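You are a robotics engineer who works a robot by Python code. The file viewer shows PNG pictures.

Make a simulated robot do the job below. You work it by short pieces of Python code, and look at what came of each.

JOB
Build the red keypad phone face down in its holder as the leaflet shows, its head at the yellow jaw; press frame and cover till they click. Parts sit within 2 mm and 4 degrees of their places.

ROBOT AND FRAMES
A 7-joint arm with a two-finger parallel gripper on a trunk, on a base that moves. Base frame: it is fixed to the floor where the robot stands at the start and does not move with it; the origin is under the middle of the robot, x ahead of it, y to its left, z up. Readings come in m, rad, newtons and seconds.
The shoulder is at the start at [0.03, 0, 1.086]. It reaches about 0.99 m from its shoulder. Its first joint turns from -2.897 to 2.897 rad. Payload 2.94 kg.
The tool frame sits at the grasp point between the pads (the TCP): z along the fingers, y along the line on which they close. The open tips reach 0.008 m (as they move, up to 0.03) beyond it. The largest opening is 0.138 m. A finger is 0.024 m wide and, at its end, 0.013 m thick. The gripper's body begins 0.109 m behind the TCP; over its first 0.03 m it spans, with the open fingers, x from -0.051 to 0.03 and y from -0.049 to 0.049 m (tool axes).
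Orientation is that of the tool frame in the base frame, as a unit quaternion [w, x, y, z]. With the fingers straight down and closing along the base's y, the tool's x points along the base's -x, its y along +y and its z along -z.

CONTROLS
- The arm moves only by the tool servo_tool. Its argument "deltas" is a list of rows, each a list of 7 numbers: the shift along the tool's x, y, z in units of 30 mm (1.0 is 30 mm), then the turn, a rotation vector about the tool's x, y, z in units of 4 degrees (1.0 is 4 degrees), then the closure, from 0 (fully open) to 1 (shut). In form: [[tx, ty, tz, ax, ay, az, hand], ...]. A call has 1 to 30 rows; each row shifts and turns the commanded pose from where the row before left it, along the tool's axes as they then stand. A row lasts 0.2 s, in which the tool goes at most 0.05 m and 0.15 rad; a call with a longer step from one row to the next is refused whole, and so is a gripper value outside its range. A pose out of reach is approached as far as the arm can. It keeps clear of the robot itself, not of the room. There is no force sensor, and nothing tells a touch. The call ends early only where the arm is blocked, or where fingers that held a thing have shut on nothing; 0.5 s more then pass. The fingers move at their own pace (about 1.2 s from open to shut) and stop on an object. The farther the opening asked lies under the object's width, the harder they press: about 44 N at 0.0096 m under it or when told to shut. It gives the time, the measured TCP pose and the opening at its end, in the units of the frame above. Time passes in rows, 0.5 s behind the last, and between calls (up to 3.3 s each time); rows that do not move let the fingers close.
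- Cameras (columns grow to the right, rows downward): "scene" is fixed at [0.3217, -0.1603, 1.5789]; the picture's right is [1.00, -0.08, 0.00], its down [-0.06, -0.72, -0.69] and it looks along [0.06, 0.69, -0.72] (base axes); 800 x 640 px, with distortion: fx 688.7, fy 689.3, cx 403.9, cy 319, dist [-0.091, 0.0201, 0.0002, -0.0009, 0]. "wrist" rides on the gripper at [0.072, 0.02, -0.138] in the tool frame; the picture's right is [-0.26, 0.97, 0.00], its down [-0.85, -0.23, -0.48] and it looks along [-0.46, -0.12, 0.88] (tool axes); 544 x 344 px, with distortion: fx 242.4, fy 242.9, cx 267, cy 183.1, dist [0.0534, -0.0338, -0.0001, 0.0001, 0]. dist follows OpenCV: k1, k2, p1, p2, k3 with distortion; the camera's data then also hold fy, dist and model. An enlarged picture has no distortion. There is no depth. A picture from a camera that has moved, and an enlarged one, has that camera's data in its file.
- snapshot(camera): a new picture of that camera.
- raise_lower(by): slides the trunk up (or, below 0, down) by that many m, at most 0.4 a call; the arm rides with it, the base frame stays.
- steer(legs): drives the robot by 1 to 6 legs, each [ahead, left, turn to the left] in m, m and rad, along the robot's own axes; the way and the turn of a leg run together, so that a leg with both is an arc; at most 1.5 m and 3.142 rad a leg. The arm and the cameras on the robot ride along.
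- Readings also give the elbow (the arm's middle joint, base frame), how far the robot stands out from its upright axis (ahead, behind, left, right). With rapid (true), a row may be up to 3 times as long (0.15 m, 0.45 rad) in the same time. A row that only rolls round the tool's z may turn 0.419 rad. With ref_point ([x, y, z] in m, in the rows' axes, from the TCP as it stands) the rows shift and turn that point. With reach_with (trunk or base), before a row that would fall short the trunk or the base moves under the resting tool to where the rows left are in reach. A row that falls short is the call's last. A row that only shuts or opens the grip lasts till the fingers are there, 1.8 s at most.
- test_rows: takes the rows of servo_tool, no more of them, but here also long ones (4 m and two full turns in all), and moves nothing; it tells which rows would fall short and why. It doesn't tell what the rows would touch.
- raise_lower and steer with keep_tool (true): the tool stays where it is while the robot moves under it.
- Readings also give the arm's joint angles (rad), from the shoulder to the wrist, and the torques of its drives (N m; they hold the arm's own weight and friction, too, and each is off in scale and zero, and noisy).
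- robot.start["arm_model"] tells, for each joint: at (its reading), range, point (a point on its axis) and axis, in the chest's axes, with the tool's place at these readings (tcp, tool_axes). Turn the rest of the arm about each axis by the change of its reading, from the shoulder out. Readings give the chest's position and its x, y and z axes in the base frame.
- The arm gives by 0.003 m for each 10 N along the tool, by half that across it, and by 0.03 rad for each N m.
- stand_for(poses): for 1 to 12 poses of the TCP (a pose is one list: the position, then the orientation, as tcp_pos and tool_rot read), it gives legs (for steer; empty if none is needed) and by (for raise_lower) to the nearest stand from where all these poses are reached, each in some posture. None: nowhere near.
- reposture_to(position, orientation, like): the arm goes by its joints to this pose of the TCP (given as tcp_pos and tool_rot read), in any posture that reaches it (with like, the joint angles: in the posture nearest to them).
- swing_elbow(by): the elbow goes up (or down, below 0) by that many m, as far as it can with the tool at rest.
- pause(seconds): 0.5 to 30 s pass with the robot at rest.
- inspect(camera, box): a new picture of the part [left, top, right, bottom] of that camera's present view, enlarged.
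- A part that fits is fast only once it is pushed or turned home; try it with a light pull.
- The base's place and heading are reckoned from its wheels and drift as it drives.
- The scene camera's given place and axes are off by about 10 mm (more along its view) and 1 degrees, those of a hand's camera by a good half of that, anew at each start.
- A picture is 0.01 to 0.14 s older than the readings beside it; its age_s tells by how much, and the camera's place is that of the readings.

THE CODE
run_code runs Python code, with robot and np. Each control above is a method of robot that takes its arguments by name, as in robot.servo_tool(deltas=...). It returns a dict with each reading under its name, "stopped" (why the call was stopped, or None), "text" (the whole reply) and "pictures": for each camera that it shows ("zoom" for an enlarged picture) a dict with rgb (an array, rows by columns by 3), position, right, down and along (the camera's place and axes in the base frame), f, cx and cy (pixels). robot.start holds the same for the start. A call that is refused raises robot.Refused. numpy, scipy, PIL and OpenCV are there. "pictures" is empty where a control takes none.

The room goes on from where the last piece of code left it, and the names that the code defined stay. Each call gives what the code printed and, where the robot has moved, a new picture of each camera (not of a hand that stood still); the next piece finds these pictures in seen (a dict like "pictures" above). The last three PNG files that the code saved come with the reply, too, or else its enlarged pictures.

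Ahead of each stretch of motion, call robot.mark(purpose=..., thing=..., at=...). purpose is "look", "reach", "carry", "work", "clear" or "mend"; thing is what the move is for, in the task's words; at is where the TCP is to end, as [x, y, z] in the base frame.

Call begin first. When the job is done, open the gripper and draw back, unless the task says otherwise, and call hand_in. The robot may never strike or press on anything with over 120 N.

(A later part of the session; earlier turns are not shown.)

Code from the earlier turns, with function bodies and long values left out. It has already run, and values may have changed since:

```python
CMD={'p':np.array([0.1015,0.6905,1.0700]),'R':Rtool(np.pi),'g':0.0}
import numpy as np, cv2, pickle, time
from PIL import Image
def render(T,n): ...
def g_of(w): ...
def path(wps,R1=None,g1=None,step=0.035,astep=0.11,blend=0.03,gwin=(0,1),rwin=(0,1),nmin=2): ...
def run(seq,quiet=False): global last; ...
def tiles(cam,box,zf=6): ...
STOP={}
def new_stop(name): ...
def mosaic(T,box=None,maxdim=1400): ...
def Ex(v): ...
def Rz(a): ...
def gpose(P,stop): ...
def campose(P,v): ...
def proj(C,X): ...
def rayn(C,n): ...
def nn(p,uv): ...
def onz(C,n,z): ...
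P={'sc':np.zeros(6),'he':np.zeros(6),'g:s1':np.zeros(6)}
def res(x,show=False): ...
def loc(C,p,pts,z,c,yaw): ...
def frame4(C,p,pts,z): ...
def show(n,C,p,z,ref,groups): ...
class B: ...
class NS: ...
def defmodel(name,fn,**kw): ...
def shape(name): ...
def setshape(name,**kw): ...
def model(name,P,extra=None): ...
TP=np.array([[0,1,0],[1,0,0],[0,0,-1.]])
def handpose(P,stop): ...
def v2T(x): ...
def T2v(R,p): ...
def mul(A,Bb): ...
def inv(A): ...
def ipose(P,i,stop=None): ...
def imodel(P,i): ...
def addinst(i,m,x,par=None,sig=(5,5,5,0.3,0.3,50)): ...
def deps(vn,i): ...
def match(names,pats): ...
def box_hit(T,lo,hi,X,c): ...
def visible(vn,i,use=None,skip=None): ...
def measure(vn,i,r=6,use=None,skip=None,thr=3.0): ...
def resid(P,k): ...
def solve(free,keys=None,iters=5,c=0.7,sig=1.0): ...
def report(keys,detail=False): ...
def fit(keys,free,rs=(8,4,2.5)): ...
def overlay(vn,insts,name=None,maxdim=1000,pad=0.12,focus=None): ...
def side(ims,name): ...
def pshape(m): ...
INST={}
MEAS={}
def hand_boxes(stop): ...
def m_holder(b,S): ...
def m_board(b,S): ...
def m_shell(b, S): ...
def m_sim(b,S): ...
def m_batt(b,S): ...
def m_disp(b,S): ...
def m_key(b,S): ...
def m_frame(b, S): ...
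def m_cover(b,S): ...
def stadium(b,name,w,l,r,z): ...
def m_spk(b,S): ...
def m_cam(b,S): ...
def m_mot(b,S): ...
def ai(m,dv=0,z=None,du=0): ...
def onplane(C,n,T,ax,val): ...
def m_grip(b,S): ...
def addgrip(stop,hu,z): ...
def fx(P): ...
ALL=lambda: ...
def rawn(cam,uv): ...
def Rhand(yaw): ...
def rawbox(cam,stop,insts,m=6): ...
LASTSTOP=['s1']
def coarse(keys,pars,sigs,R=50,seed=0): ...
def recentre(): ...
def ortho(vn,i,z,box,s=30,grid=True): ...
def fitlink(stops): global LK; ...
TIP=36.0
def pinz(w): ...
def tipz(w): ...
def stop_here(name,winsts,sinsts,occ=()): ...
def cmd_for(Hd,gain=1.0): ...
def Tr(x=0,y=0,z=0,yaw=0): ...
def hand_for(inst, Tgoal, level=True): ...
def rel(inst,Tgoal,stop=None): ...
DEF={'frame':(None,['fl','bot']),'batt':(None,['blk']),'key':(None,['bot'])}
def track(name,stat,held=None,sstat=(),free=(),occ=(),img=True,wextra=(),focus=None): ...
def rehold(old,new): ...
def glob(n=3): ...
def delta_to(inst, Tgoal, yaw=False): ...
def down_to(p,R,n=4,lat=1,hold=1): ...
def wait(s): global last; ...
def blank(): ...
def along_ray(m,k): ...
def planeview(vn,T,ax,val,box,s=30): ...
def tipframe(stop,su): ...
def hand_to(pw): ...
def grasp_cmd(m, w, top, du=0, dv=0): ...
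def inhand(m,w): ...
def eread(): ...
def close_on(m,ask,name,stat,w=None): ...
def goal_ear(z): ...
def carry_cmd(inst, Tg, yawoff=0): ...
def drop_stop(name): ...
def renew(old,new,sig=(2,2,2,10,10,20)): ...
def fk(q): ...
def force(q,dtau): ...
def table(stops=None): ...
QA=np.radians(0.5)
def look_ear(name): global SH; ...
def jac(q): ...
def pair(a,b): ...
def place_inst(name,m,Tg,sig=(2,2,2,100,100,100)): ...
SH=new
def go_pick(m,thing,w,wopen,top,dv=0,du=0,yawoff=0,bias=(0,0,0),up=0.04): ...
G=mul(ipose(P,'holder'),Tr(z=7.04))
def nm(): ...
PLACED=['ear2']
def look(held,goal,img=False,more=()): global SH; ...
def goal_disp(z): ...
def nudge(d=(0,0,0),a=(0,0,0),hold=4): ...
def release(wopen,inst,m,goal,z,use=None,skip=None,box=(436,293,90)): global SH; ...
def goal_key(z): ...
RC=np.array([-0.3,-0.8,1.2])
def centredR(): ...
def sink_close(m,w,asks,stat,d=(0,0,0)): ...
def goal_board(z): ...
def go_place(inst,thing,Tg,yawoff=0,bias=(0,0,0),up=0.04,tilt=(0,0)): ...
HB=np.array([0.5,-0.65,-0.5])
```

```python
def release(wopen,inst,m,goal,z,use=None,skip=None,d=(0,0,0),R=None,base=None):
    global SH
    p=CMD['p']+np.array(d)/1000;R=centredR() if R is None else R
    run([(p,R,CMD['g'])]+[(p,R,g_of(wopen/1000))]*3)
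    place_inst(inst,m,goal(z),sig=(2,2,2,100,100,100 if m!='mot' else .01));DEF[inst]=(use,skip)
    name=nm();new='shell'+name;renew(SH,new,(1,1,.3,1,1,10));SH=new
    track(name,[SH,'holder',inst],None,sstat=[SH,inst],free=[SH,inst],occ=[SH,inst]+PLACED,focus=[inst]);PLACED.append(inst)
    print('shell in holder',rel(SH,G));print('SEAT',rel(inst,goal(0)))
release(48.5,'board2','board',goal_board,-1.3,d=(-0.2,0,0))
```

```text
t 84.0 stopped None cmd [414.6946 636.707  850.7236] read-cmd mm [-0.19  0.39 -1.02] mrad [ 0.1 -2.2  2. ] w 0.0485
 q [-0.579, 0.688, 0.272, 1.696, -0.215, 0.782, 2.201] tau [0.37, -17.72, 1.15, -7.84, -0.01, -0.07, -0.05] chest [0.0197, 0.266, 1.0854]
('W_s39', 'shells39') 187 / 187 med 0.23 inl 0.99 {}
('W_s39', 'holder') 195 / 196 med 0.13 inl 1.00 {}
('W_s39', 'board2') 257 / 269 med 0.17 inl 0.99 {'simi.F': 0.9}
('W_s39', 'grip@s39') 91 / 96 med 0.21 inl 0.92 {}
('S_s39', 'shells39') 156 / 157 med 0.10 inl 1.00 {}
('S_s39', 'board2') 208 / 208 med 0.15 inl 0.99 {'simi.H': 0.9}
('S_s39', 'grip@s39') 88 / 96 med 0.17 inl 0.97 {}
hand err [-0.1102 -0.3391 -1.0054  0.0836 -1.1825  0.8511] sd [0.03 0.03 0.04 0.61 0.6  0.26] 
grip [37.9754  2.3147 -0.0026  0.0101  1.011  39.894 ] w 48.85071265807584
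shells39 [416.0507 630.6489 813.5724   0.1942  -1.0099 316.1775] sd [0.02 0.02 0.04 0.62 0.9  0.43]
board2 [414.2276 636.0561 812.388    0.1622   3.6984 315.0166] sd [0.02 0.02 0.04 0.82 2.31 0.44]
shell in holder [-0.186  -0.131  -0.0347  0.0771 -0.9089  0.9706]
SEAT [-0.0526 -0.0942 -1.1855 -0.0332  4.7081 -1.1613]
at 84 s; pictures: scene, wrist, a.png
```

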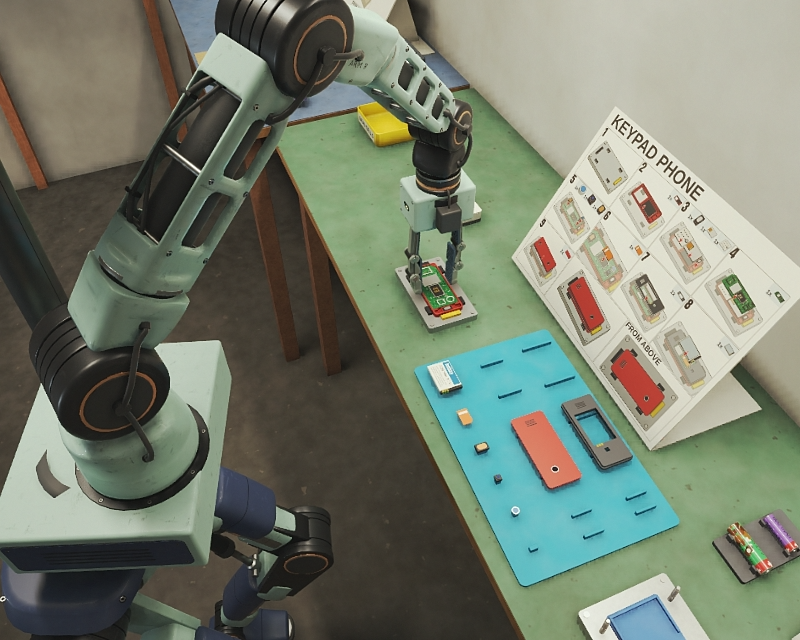

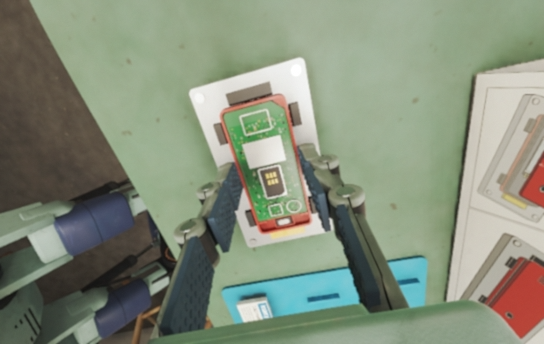

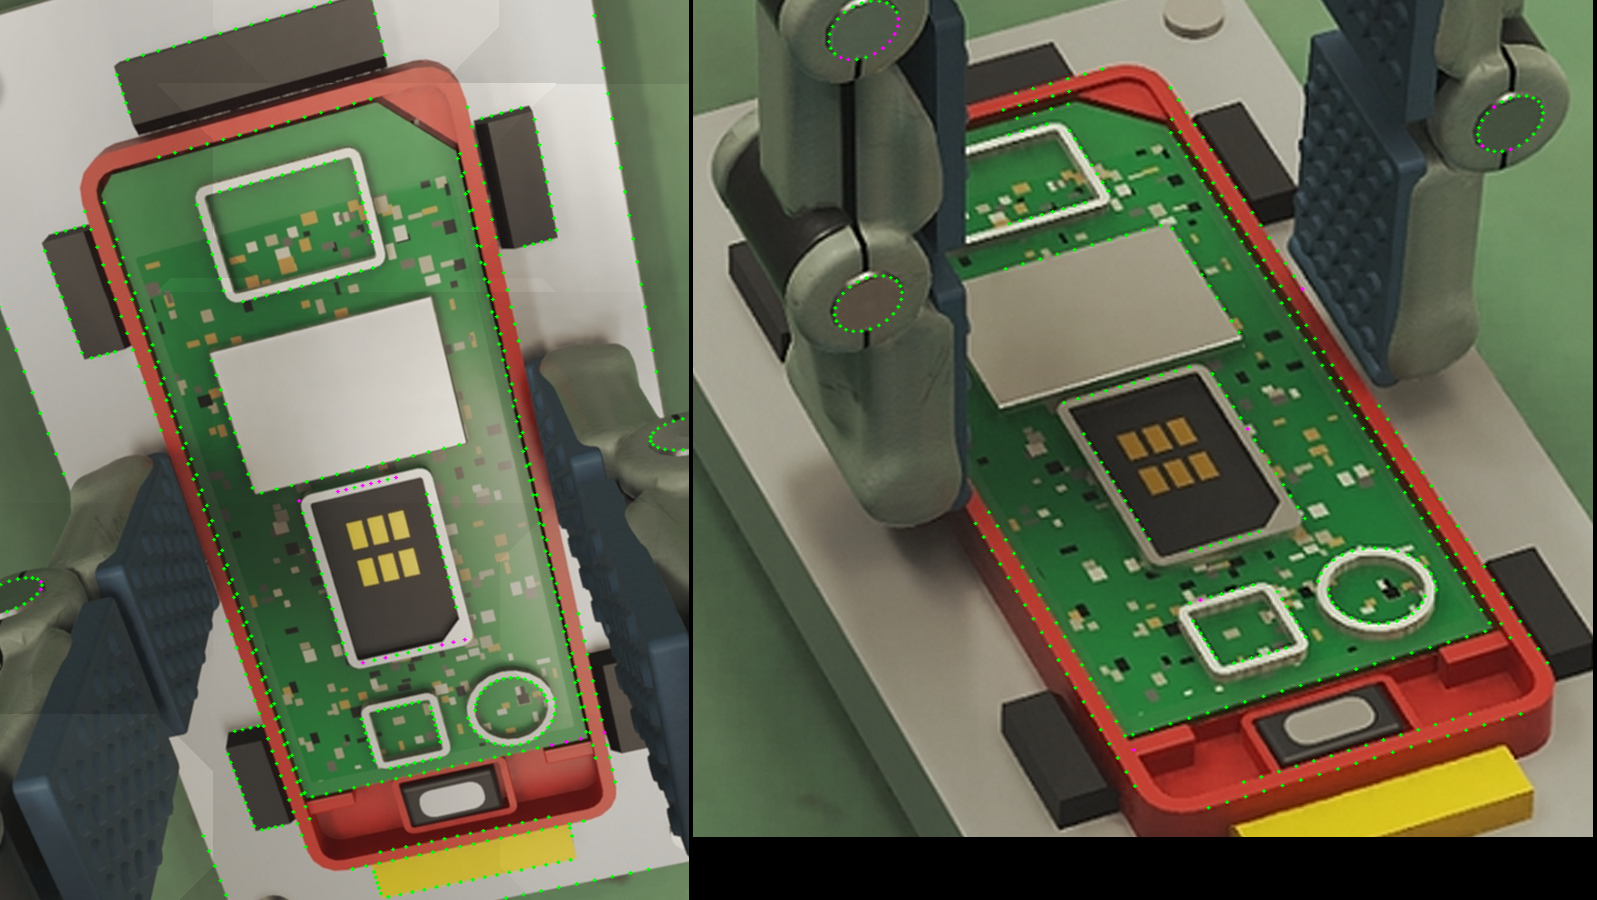

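```python
Image.fromarray(np.vstack([ortho(v,'board2',1.65,[-12,-48,21,-31],40) for v in ('S_s39','W_s39')])).save('a.png')
side([ortho(v,'board2',1.3,[-12,-29,12,4],34) for v in ('S_s39','W_s39')],'b.png')
side([ortho('S0','board',1.65,[-12,27,12,46],34),ortho('W_s39','board2',1.65,[-12,27,12,46],34)],'c.png')
```

```text
at 84 s; pictures: a.png, b.png, c.png
```

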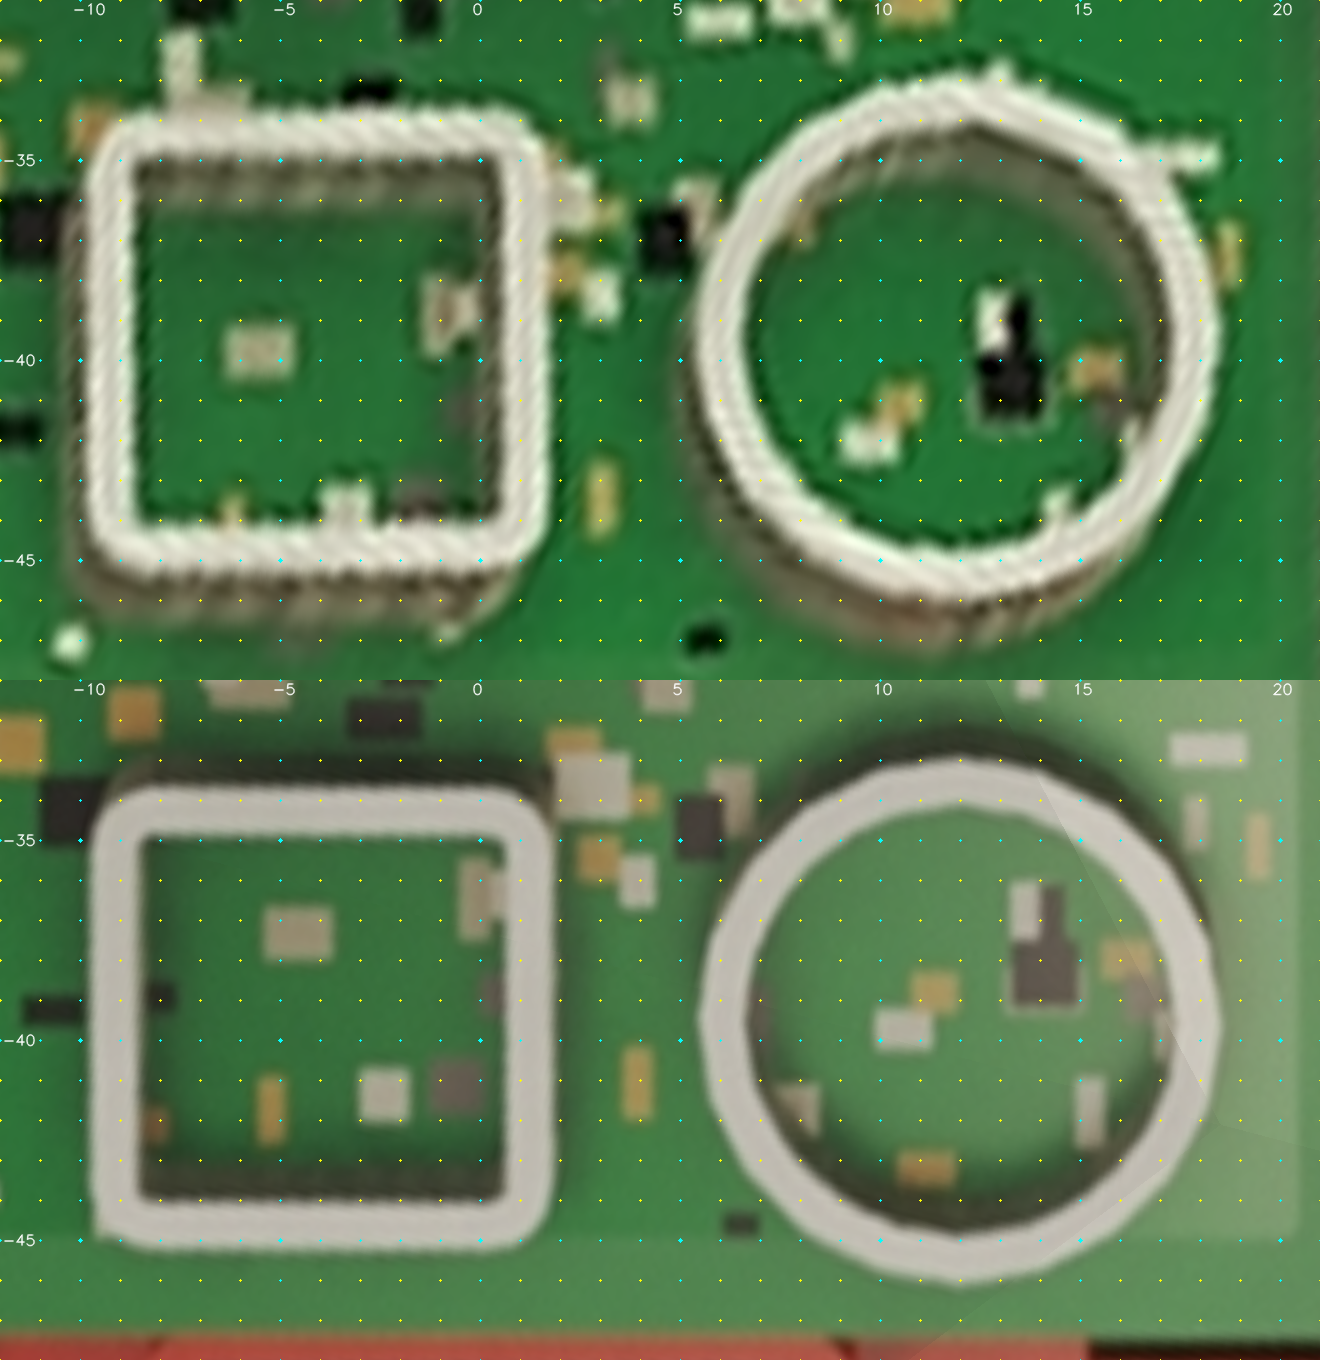

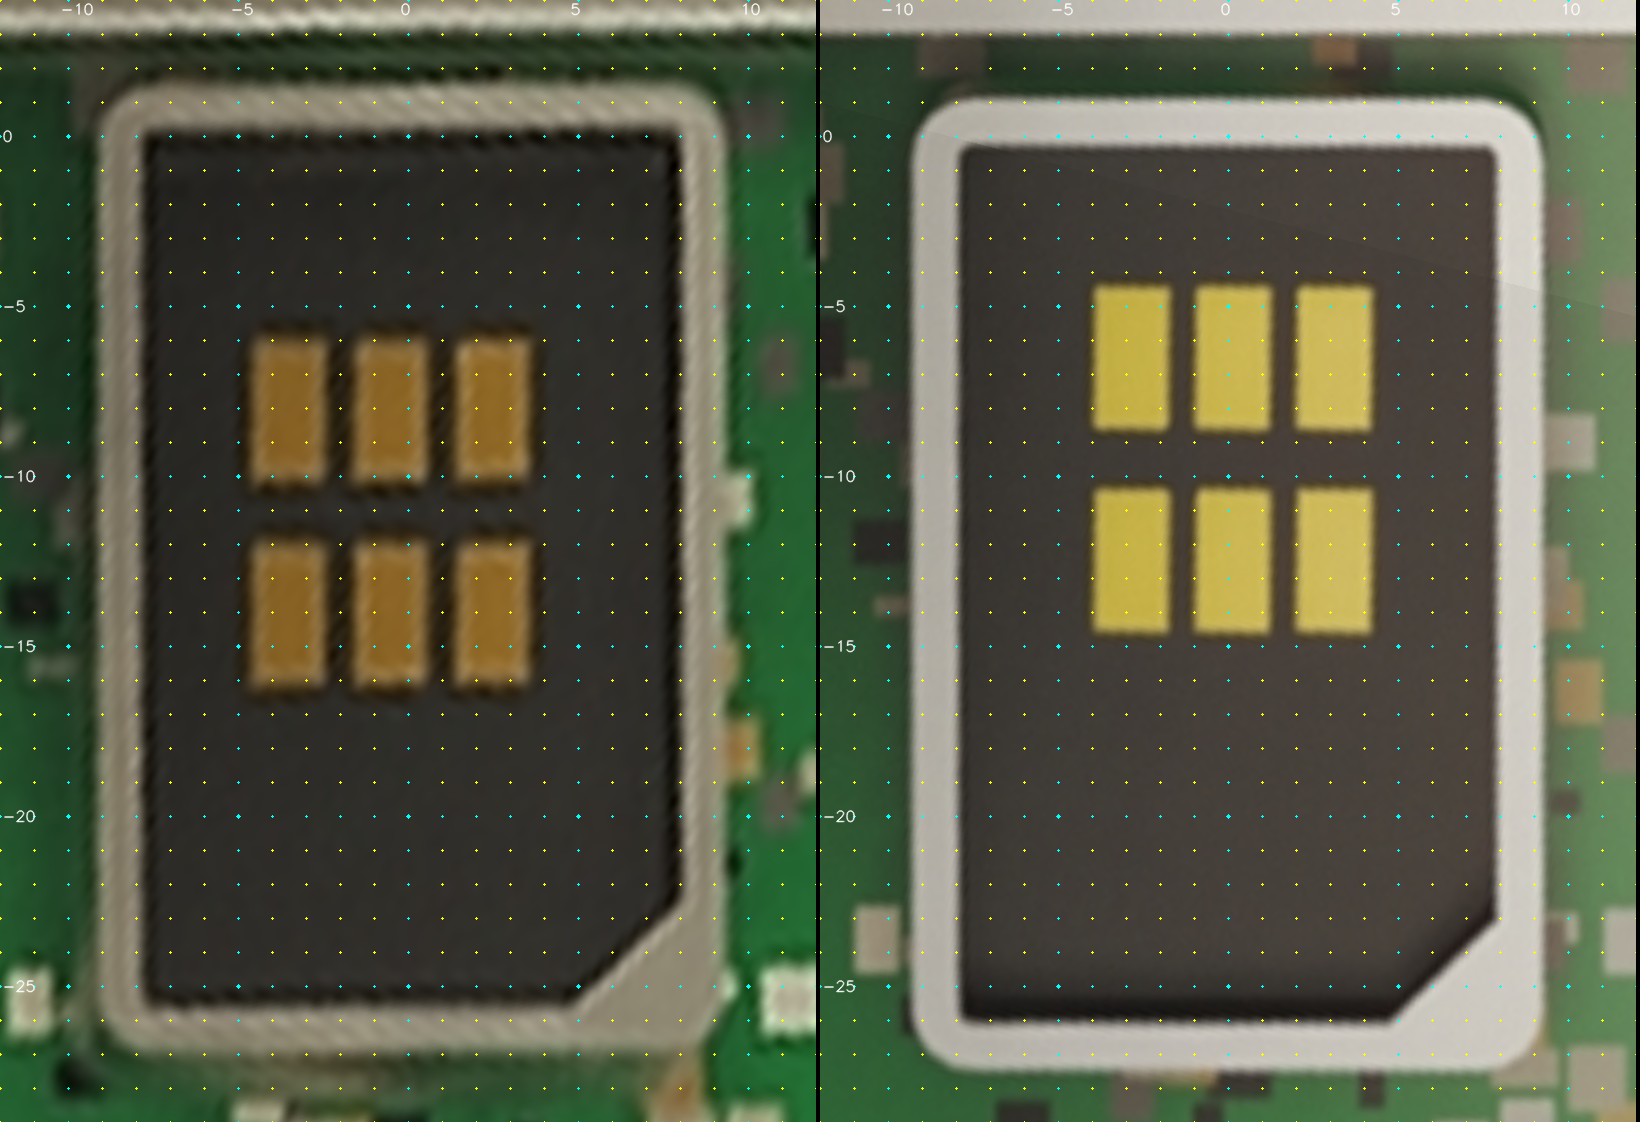

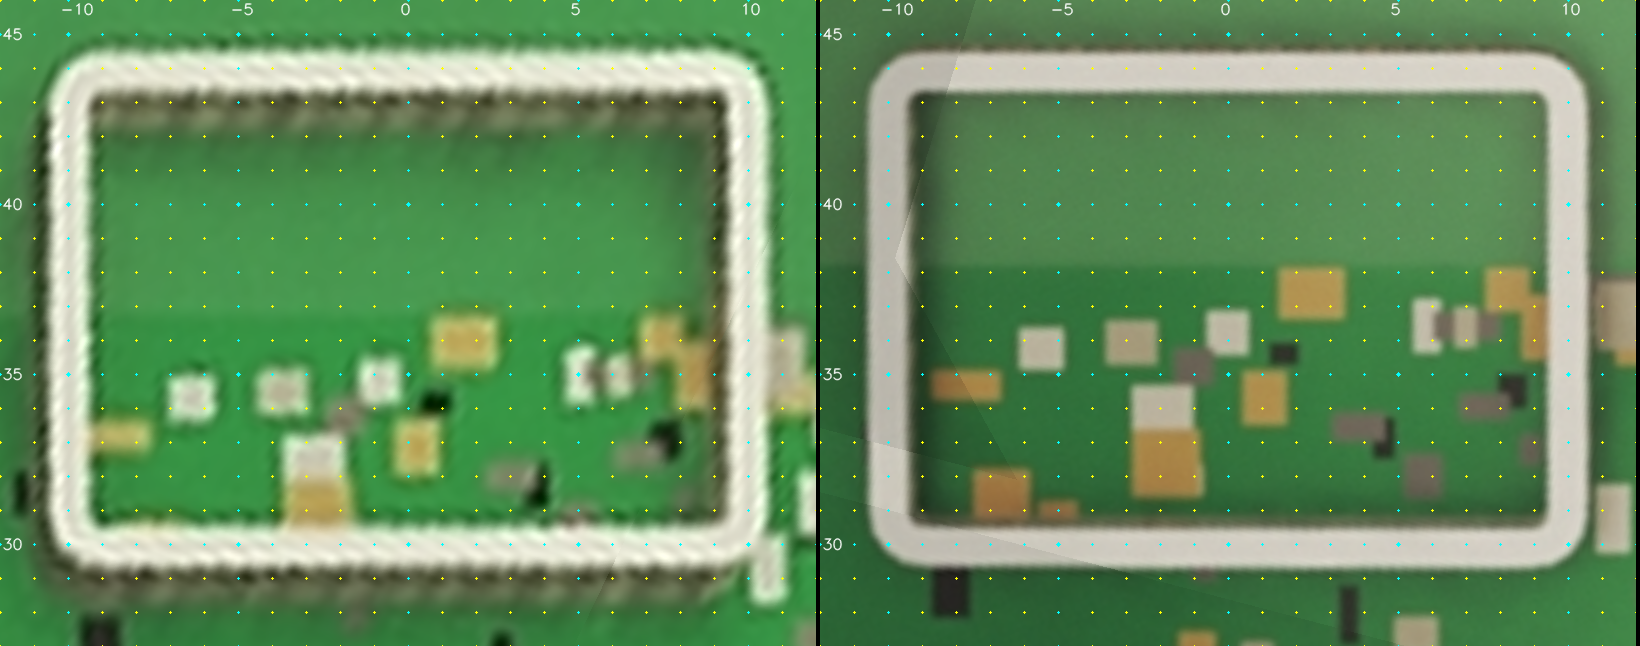

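```python
setshape('board',siu=0,siv=-13.0,siw=18.6,sil=28.6,siz=1.62,sit=1.4)
ks=[k for k in MEAS if INST[k[1]]['m']=='board'];fit(ks,['s:board']+list({'p:'+k[1] for k in ks}),rs=(2.5,2));pshape('board')
glob(2);G=mul(ipose(P,'holder'),Tr(z=7.04))
def go_pick(m,thing,w,wopen,top,dv=0,du=0,yawoff=0,bias=(0,0,0),up=0.04):
    Hd=mul(Tr(*P['p:'+m][:3],yaw=(P['p:'+m][5] if m not in('mot',) else 292)*1e-3+yawoff),Tr(-du,-dv,tipz(w)-top))
    p=(Hd[1]-bias)/1000;R=Ex(-RC*1e-3)@Hd[0]@TP
    robot.mark(purpose='reach',thing=thing,at=[float(x) for x in p])
    a=CMD['p']+[0,0,up];L=np.linalg.norm(a-p)+up+0.03
    seq=path([a,p+[0,0,0.04],p],R,g_of(wopen/1000),step=0.035 if L>0.35 else 0.03,blend=0.022,gwin=(0.03/L,1),rwin=(0.02/L,1-0.03/L));seq+=[seq[-1]]*min(3,30-len(seq))
    print(len(seq));return run(seq)
r=go_pick('mot','vibration motor',10.05,18,1.3,bias=(0.6,0.8,0.4),up=0.035)
ks=track(nm(),['mot','cam'],None,img=False,wextra=['cover']);print(inhand('mot',10.05));blank();table([LASTSTOP[0]])
```

```text
board {'w': 44.0, 'l': 96.93, 'shu': 0.01, 'shv': 13.47, 'shw': 29.63, 'shl': 20.64, 'shz': 1.58, 'siu': -0.03, 'siv': -13.03, 'siw': 18.47, 'sil': 28.46, 'siz': 1.67, 'sit': 1.3, 'spu': -0.01, 'spv': 36.92, 'spw': 21.12, 'spl': 15.13, 'rz': 1.66, 'rt': 1.14, 'cu': -4.03, 'cv': -39.45, 'cw': 11.53, 'mu': 11.96, 'mv': -39.46, 'mr': 6.51}
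sc [  0.067  -13.4786   3.5865   4.4903  11.7375  16.4961] he [ 4.4979 -2.0498 -1.2549 -6.2497  6.5082 -7.0234] sim 25.051 shell 113.88 1.2s
25
t 89.1 stopped None cmd [476.7556 229.8815 839.8805] read-cmd mm [ 0.64  0.02 -0.18] mrad [-3.5  1.6 -1.4] w 0.0184
 q [0.237, 0.524, 0.183, 2.037, -0.168, 0.599, 1.344] tau [0.37, -14.83, 0.29, -6.68, 0.0, -0.05, -0.06] chest [0.0184, 0.2665, 1.0871]
('W_s40', 'mot') 63 / 63 med 0.17 inl 1.00 {}
('W_s40', 'cam') 36 / 36 med 0.52 inl 0.72 {'out.H': -1.2}
('W_s40', 'cover') none
('W_s40', 'grip@s40') 93 / 96 med 0.30 inl 0.95 {}
('S_s40', 'grip@s40') 72 / 96 med 0.11 inl 1.00 {}
hand err [-0.6472  0.4234  0.2185 -2.2529  2.6134 -1.346 ] sd [0.03 0.02 0.1  1.62 1.02 0.78] 
grip [22.8988  2.9578  0.0007 -0.0031  1.0055 39.9363] w 18.697508505843253
[ 1.4189  0.032   1.4867  0.8819 -3.8304  2.5473]
 s40 cmd [476.76 229.88 839.88] [  0.5   0.7 290.8] act [476.11 230.3  840.1 ] [ -0.9   3.8 289.5] | camrd [-12.    3.   -5.7] fk-vis [-0.18 -1.32 -2.69] [-1.4  1.5  0.1] [0.0184, 0.2665, 1.0871]
at 89 s; pictures: scene, wrist, a.png
```

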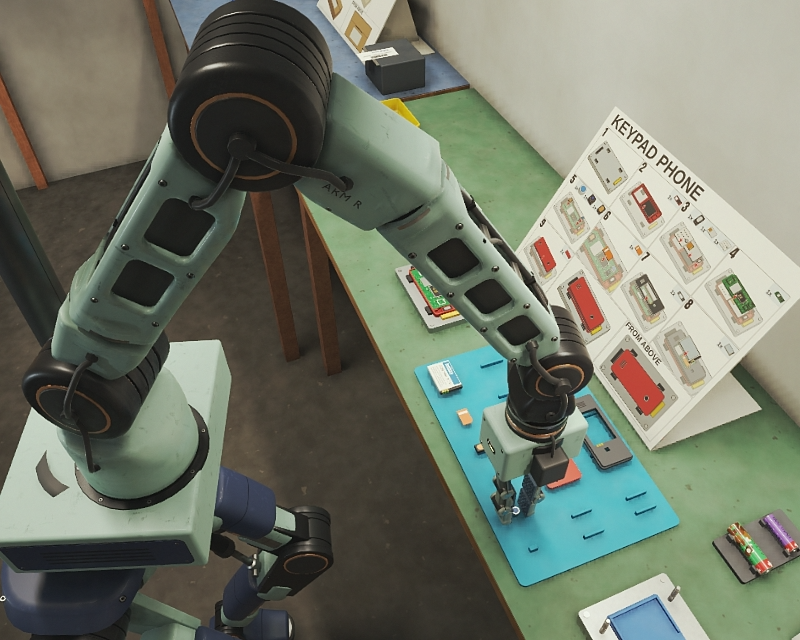

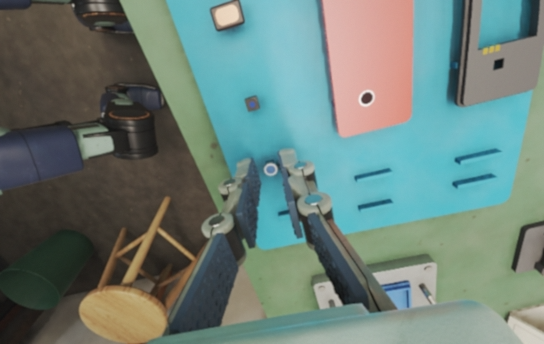

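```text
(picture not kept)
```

```python
ks=sink_close('mot',10.05,[13.2,10.0,6.6],['cam','cover'],d=(1,1,0))
fitlink(['s1','s2','s3','s7','s10',LASTSTOP[0]])
```

```text
t 91.4 stopped None cmd [477.7556 230.8815 839.8805] read-cmd mm [ 1.14  0.62 -0.78] mrad [-1.6 -1.4  1.1] w 0.01
 q [0.234, 0.525, 0.183, 2.032, -0.168, 0.602, 1.346] tau [0.18, -14.32, 0.32, -6.95, -0.02, -0.06, -0.03] chest [0.0184, 0.2665, 1.0871]
('W_s41', 'cam') 36 / 36 med 0.48 inl 0.78 {'out.H': -1.3}
('W_s41', 'cover') 115 / 115 med 0.25 inl 0.89 {'out.H': -0.8, 'out.L': -1.2}
('W_s41', 'mot@h') 31 / 31 med 0.04 inl 1.00 {}
('W_s41', 'grip@s41') 96 / 96 med 0.24 inl 0.95 {}
('S_s41', 'mot@h') none
('S_s41', 'grip@s41') 72 / 96 med 0.11 inl 1.00 {}
hand err [-0.2602  0.3673  0.3734 -0.4064 -1.2111  1.8138] sd [0.03 0.02 0.06 0.64 0.86 0.43] 
grip [18.5554  3.8193 -0.0042  0.0044  0.9956 39.9682] w 10.01075557238628
mot@h [ -0.1294  -0.4462 -30.0461   3.3514  -9.4598  -0.    ] sd [ 0.17  0.55  1.26 17.35 36.48  0.01]
in hand [-0.1294 -0.4462  1.767   3.3514 -9.4598 -0.    ]
moved [ 0.0747  0.0202  0.4415  2.1209 -6.3925 -1.9345]
link [ 2.0094 63.8806 33.8042] [-0.06  0.06 -0.   -0.06 -0.04  0.01  0.04]
at 91 s; pictures: scene, wrist, a.png
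```

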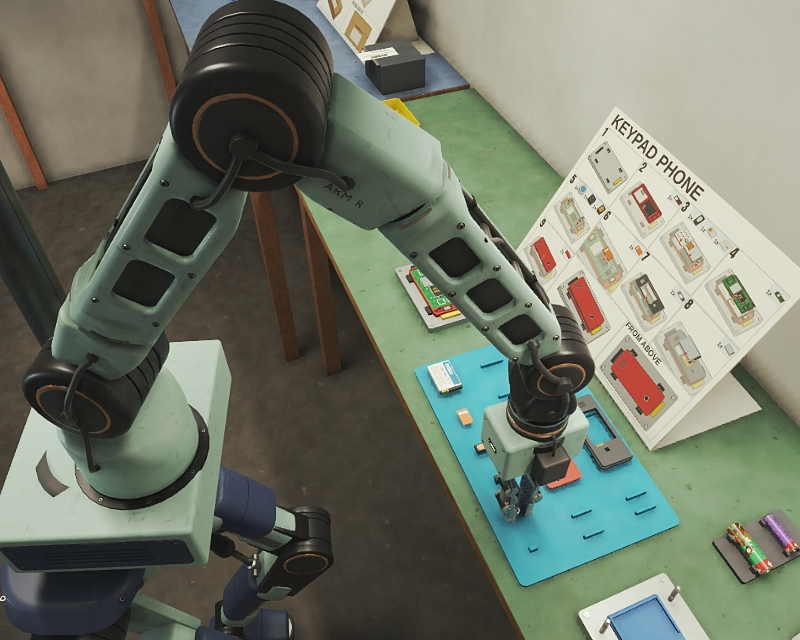

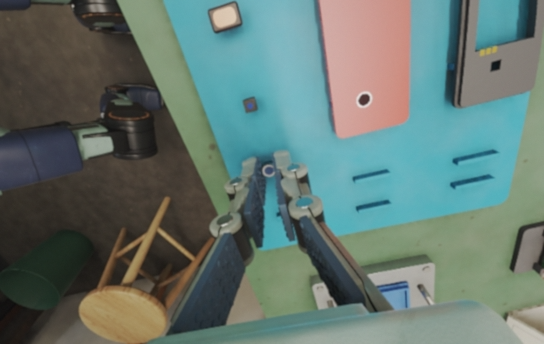

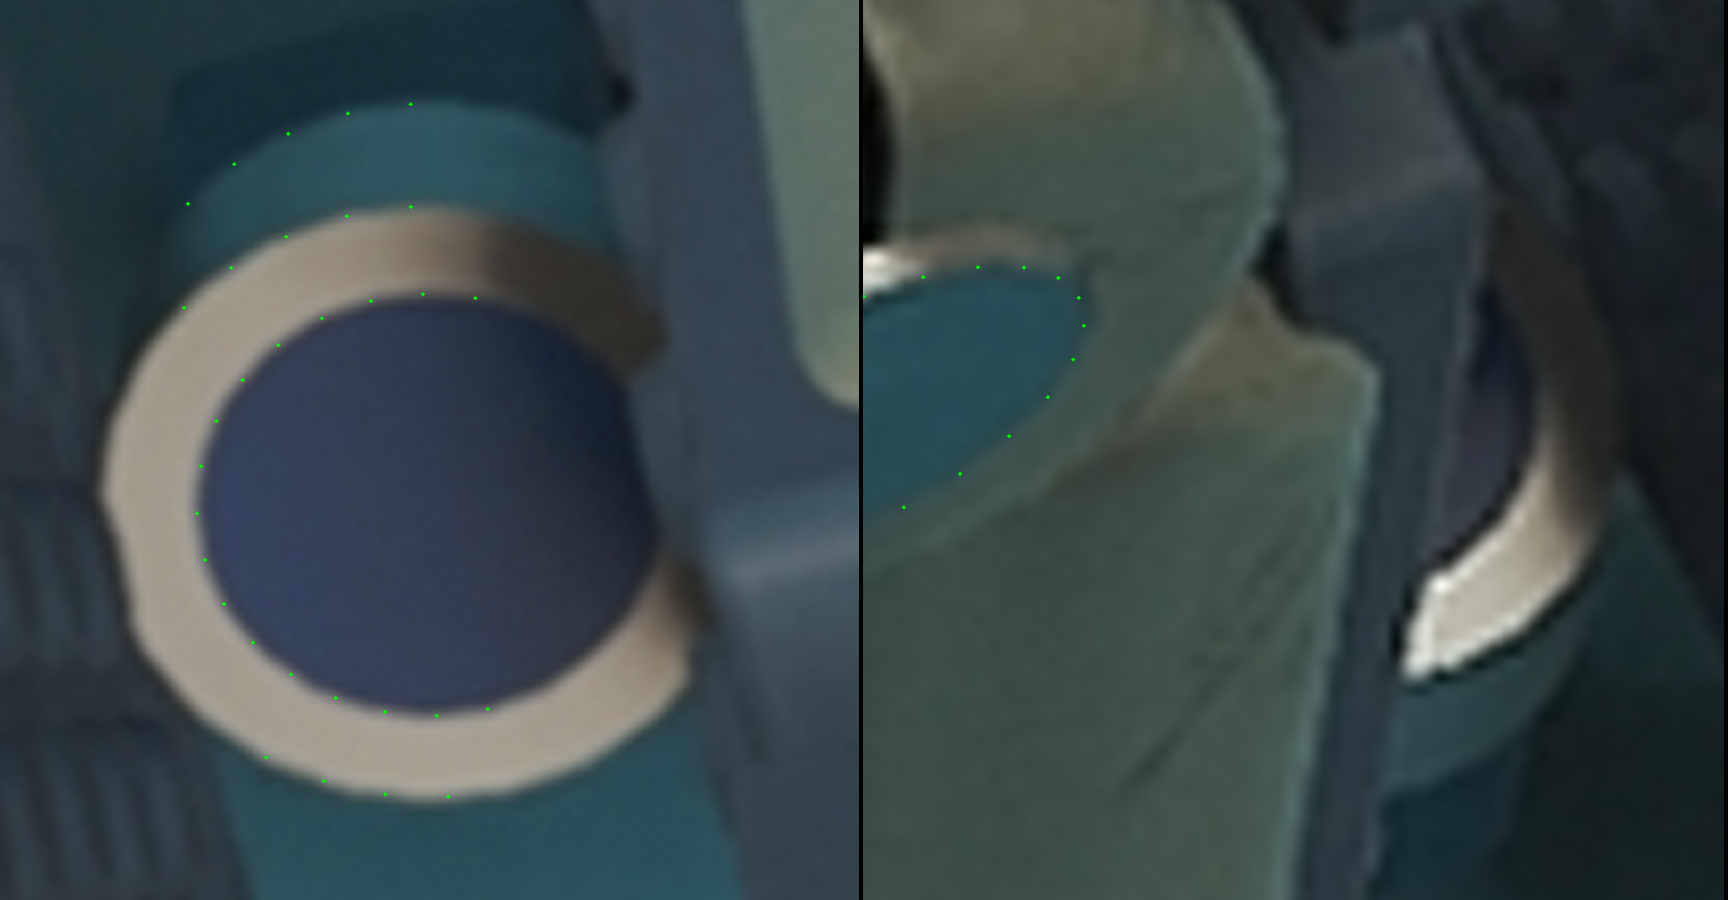

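```python
def hand_boxes(stop):
    w=STOP[stop]['rd']['gripper_width']*1000;t=tipz(w);out=[]
    for s in (-1,1):
        for u0,u1,hv,z0,z1 in [(-0.15,14,12.6,-t-1.5,-t+25),(-0.15,23,12.6,-t+22,-t+85),(4,23,15,-t+22,-t+85)]:
            a,b=sorted([s*(w/2+u0),s*(w/2+u1)]);out.append(((a,-hv,z0),(b,hv,z1)))
    out.append(((-50,-52,108),(50,31,175)))
    return out
BD='board2'
def newbase(name):
    global SH,BD
    renew(SH,'shell'+name,(1,1,.3,1,1,10));SH='shell'+name
    renew(BD,'board'+name,(1,1,.3,3,5,10));PLACED[PLACED.index(BD)]='board'+name;BD='board'+name
def lookb(held,goal,img=False,t=0):
    name=nm();newbase(name)
    track(name,[BD,SH,'holder'],held,sstat=[BD,SH],free=[SH,BD],occ=[SH]+PLACED,img=img,focus=[held])
    x=rel(held,goal(0));print('board in shell',rel(BD,goal_board(0)));print('REL',x,'bottom',(v2T(x)[0]@[0,0,-t]+x[:3]).round(2),'tip0 over board',round(T2v(*mul(inv(ipose(P,BD)),handpose(P,name)))[2]+P['p:grip@'+name][1]-TIP,2))
    print('need (world)',(ipose(P,BD)[0]@-(v2T(x)[0]@[0,0,-t]+x[:3]))[:2].round(2))
    table([name])
    if not img: blank()
def goal_mot(z): S=shape('board');return mul(ipose(P,BD),Tr(S['mu'],S['mv'],z))
P['p:mot@h'][:3]=[-0.1,-0.45,-30.1]
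r=go_place('mot@h','vibration motor',goal_mot(6.8),bias=(0,-0.6,-0.4))
addinst('mot@h2','mot',P['p:mot@h'],par='hand',sig=(1,1,1,60,60,.01))
lookb('mot@h2',goal_mot,img=True,t=4)
```

```text
24
t 96.3 stopped None cmd [437.6922 603.4484 849.6685] read-cmd mm [-0.29  1.25 -1.37] mrad [0.9 0.8 1.5] w 0.01
 q [-0.52, 0.675, 0.257, 1.717, -0.223, 0.775, 2.14] tau [0.27, -17.53, 1.06, -7.98, -0.02, -0.07, -0.04] chest [0.0184, 0.2665, 1.087]
('W_s42', 'boards42') 151 / 151 med 0.11 inl 1.00 {}
('W_s42', 'shells42') 132 / 132 med 0.12 inl 0.99 {}
('W_s42', 'holder') 177 / 177 med 0.14 inl 1.00 {}
('W_s42', 'mot@h2') 38 / 41 med 0.12 inl 1.00 {}
('W_s42', 'grip@s42') 90 / 96 med 0.25 inl 0.97 {}
('S_s42', 'mot@h2') 27 / 27 med 0.12 inl 1.00 {}
('S_s42', 'boards42') 110 / 110 med 0.07 inl 0.97 {}
('S_s42', 'shells42') 154 / 154 med 0.09 inl 1.00 {}
('S_s42', 'grip@s42') 96 / 96 med 0.18 inl 0.93 {}
hand err [-0.922  -0.2435 -0.2464  3.6272  1.1516  0.7355] sd [0.03 0.03 0.04 0.62 0.64 0.28] 
grip [18.3309  3.903  -0.002  -0.0146  0.9719 39.9631] w 9.56186700063104
mot@h2 [ -0.0377  -0.4692 -30.0422  -1.5106 -15.1096  -0.    ] sd [ 0.04  0.04  0.08 14.63 26.89  0.01]
shells42 [415.9442 630.7973 813.5946   0.5073  -1.0022 316.0462] sd [0.02 0.02 0.04 0.62 0.93 0.52]
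boards42 [414.1032 636.1681 812.3757   0.1438   3.8333 314.9344] sd [0.02 0.02 0.04 0.96 2.54 0.59]
board in shell [-0.0817 -0.1236 -1.2216 -0.3647  4.8349 -1.1128]
REL [ -0.7061   0.7601   7.0513   2.6853 -18.3011  -0.2929] bottom [-0.63  0.77  3.05] tip0 over board 5.0
need (world) [ 0.83 -0.54]
 s42 cmd [437.69 603.45 849.67] [  0.5   0.7 313.9] act [436.77 603.2  849.42] [  4.3   0.6 314.7] | camrd [-9.1  3.1 -9.3] fk-vis [ 1.45  0.33 -0.54] [ 2.5 -1.7 -1.2] [0.0184, 0.2665, 1.087]
at 96 s; pictures: scene, wrist, a.png
```

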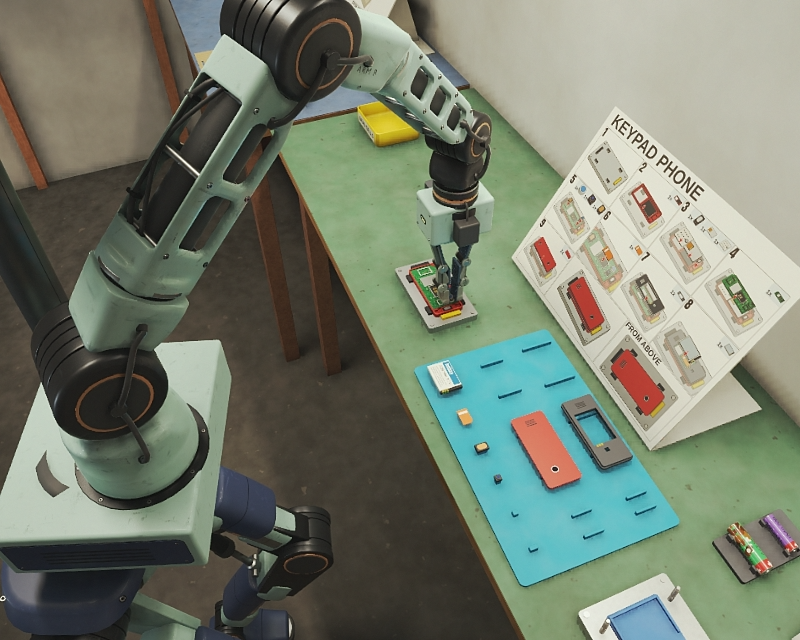

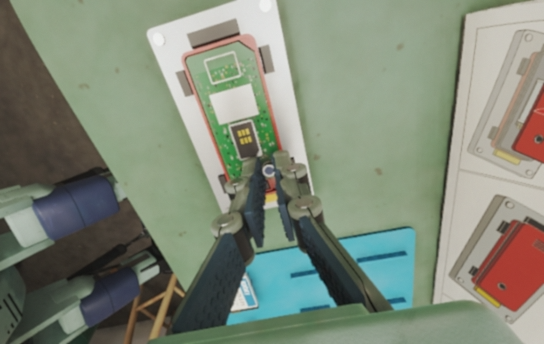

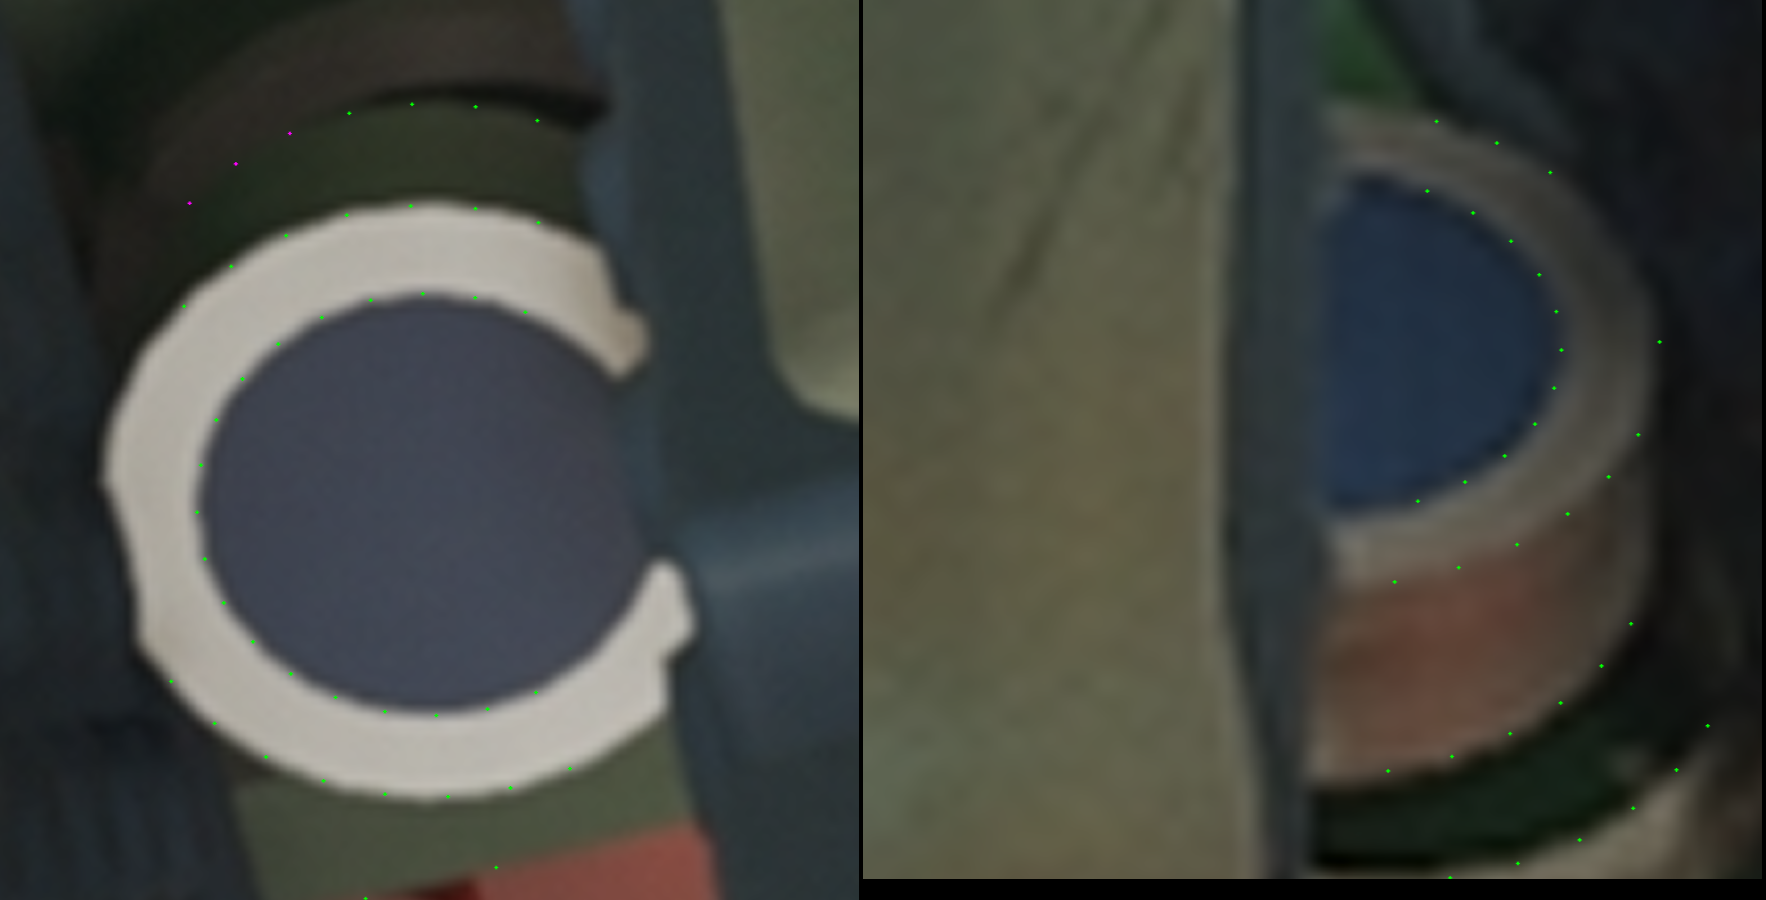

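```python
def nudge(d=(0,0,0),a=(0,0,0),hold=4):
    return run(down_to(CMD['p']+np.array(d)/1000,Ex(np.array(a)*QA)@centredR(),1,1,hold=hold))
r=nudge((1.1,0,-1),(-2,1,0))
lookb('mot@h2',goal_mot,t=4);pair('s42','s43')
```

```text
t 97.4 stopped None cmd [438.7922 603.4484 848.6685] read-cmd mm [-0.29  1.05 -1.17] mrad [0.8 0.7 3.1] w 0.01
 q [-0.527, 0.689, 0.253, 1.695, -0.225, 0.805, 2.142] tau [0.16, -17.82, 1.05, -7.77, -0.03, -0.08, -0.04] chest [0.0184, 0.2665, 1.087]
('W_s43', 'boards43') 152 / 152 med 0.12 inl 1.00 {}
('W_s43', 'shells43') 133 / 133 med 0.16 inl 0.98 {'out.H': -1.1}
('W_s43', 'holder') 175 / 175 med 0.14 inl 1.00 {}
('W_s43', 'mot@h2') 41 / 41 med 0.21 inl 1.00 {}
('W_s43', 'grip@s43') 91 / 96 med 0.23 inl 0.96 {}
('S_s43', 'mot@h2') 27 / 27 med 0.12 inl 1.00 {}
('S_s43', 'boards43') 102 / 102 med 0.09 inl 0.99 {}
('S_s43', 'shells43') 153 / 153 med 0.07 inl 1.00 {}
('S_s43', 'grip@s43') 95 / 96 med 0.13 inl 0.98 {}
hand err [-0.8356 -0.0705 -0.2654  1.0013  1.6629  1.3485] sd [0.03 0.03 0.04 0.63 0.64 0.27] 
grip [18.3268  3.959   0.0145 -0.0087  0.9834 39.9361] w 9.553688045436559
mot@h2 [ -0.0228  -0.4696 -29.9903  -0.3695 -15.3458  -0.    ] sd [ 0.03  0.03  0.06 10.28 19.45  0.01]
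shells43 [415.9852 630.808  813.6567   0.4048  -0.7866 316.5023] sd [0.02 0.02 0.04 0.62 0.92 0.53]
boards43 [414.1413 636.1845 812.4119  -0.3868   5.9361 315.4322] sd [0.02 0.02 0.04 1.02 2.49 0.59]
board in shell [-0.0799 -0.1172 -1.247  -0.7925  6.7223 -1.0711]
REL [-0.0565  0.1598  6.0661 -8.4363 -4.7277 -0.5957] bottom [-0.04  0.13  2.07] tip0 over board 4.01
need (world) [ 0.06 -0.11]
 s43 cmd [438.79 603.45 848.67] [ -9.9  15.3 313.4] act [437.96 603.38 848.4 ] [ -8.5  16.6 314.8] | camrd [-10.1   2.1  -7. ] fk-vis [ 0.13 -0.94 -1.09] [-0.9 -0.5  0.1] [0.0184, 0.2665, 1.087]
s42 s43 [ -4.   8.  -2. -13.  -1.  17.   1.] dcmd [ 1.1  0.  -1. ] dact [  1.19   0.17  -1.02 -17.09  11.17   0.17] res0 [-0.97 -0.26 -0.25 -0.7   0.89  0.06]
at 97 s; pictures: scene, wrist, a.png
```

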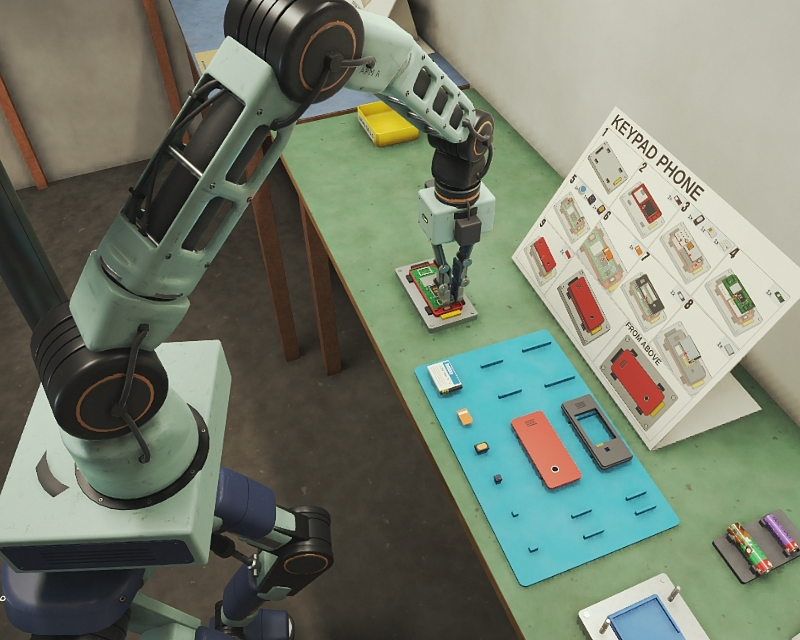

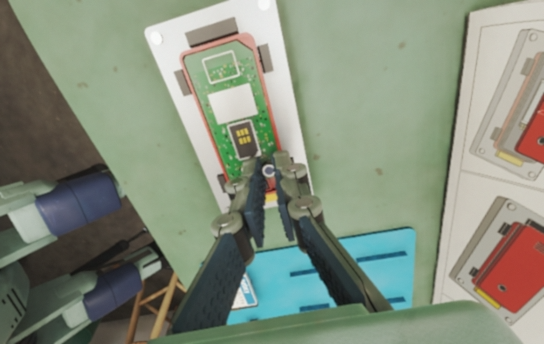

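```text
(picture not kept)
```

```python
def releaseb(wopen,inst,m,goal,z,use=None,skip=None):
    run([(CMD['p'],CMD['R'],g_of(wopen/1000))]*3)
    place_inst(inst,m,goal(z),sig=(2,2,2,100,100,100 if m!='mot' else .01));DEF[inst]=(use,skip)
    name=nm();newbase(name)
    track(name,[BD,SH,'holder',inst],None,sstat=[BD,SH,inst],free=[SH,BD,inst],occ=[SH,inst]+PLACED,focus=[inst]);PLACED.append(inst)
    print('board in shell',rel(BD,goal_board(0)));print('SEAT',rel(inst,goal(0)))
releaseb(12.2,'mot2','mot',goal_mot,4.0,skip=['bot'])
```

```text
t 98.2 stopped None cmd [438.7922 603.4484 848.6685] read-cmd mm [-0.29  1.05 -1.17] mrad [0.8 0.7 3.1] w 0.0119
 q [-0.527, 0.689, 0.253, 1.695, -0.225, 0.805, 2.142] tau [0.19, -17.37, 0.97, -7.84, -0.02, -0.05, -0.05] chest [0.0184, 0.2665, 1.087]
('W_s44', 'boards44') 152 / 152 med 0.10 inl 1.00 {}
('W_s44', 'shells44') 135 / 135 med 0.20 inl 0.96 {'out.H': -1.4}
('W_s44', 'holder') 173 / 173 med 0.13 inl 1.00 {}
('W_s44', 'mot2') 44 / 44 med 0.09 inl 1.00 {}
('W_s44', 'grip@s44') 91 / 96 med 0.24 inl 0.97 {}
('S_s44', 'boards44') 97 / 97 med 0.06 inl 0.99 {}
('S_s44', 'shells44') 151 / 152 med 0.08 inl 1.00 {}
('S_s44', 'mot2') 28 / 28 med 0.07 inl 1.00 {}
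('S_s44', 'grip@s44') 95 / 96 med 0.11 inl 0.95 {}
hand err [-0.9049 -0.1284 -0.215   1.9272  0.3988  0.9286] sd [0.03 0.03 0.04 0.63 0.65 0.28] 
grip [19.8016  3.614   0.0091 -0.0034  0.9888 39.9383] w 12.503130189447532
shells44 [415.9501 630.7944 813.5907   0.5774  -0.8503 316.0236] sd [0.02 0.02 0.04 0.61 0.92 0.54]
boards44 [414.1128 636.1664 812.3648   0.0374   4.7235 314.8714] sd [0.02 0.02 0.05 1.08 2.54 0.6 ]
mot2 [437.6957 602.4782 816.3897  -2.0705   0.5373 315.4322] sd [ 0.04  0.05  0.08 14.73 24.88  0.01]
board in shell [-0.0778 -0.1237 -1.2291 -0.541   5.5731 -1.1536]
SEAT [ 0.0073  0.1258  4.083  -2.1105 -4.1862  0.5559]
at 98 s; pictures: scene, wrist, a.png
```

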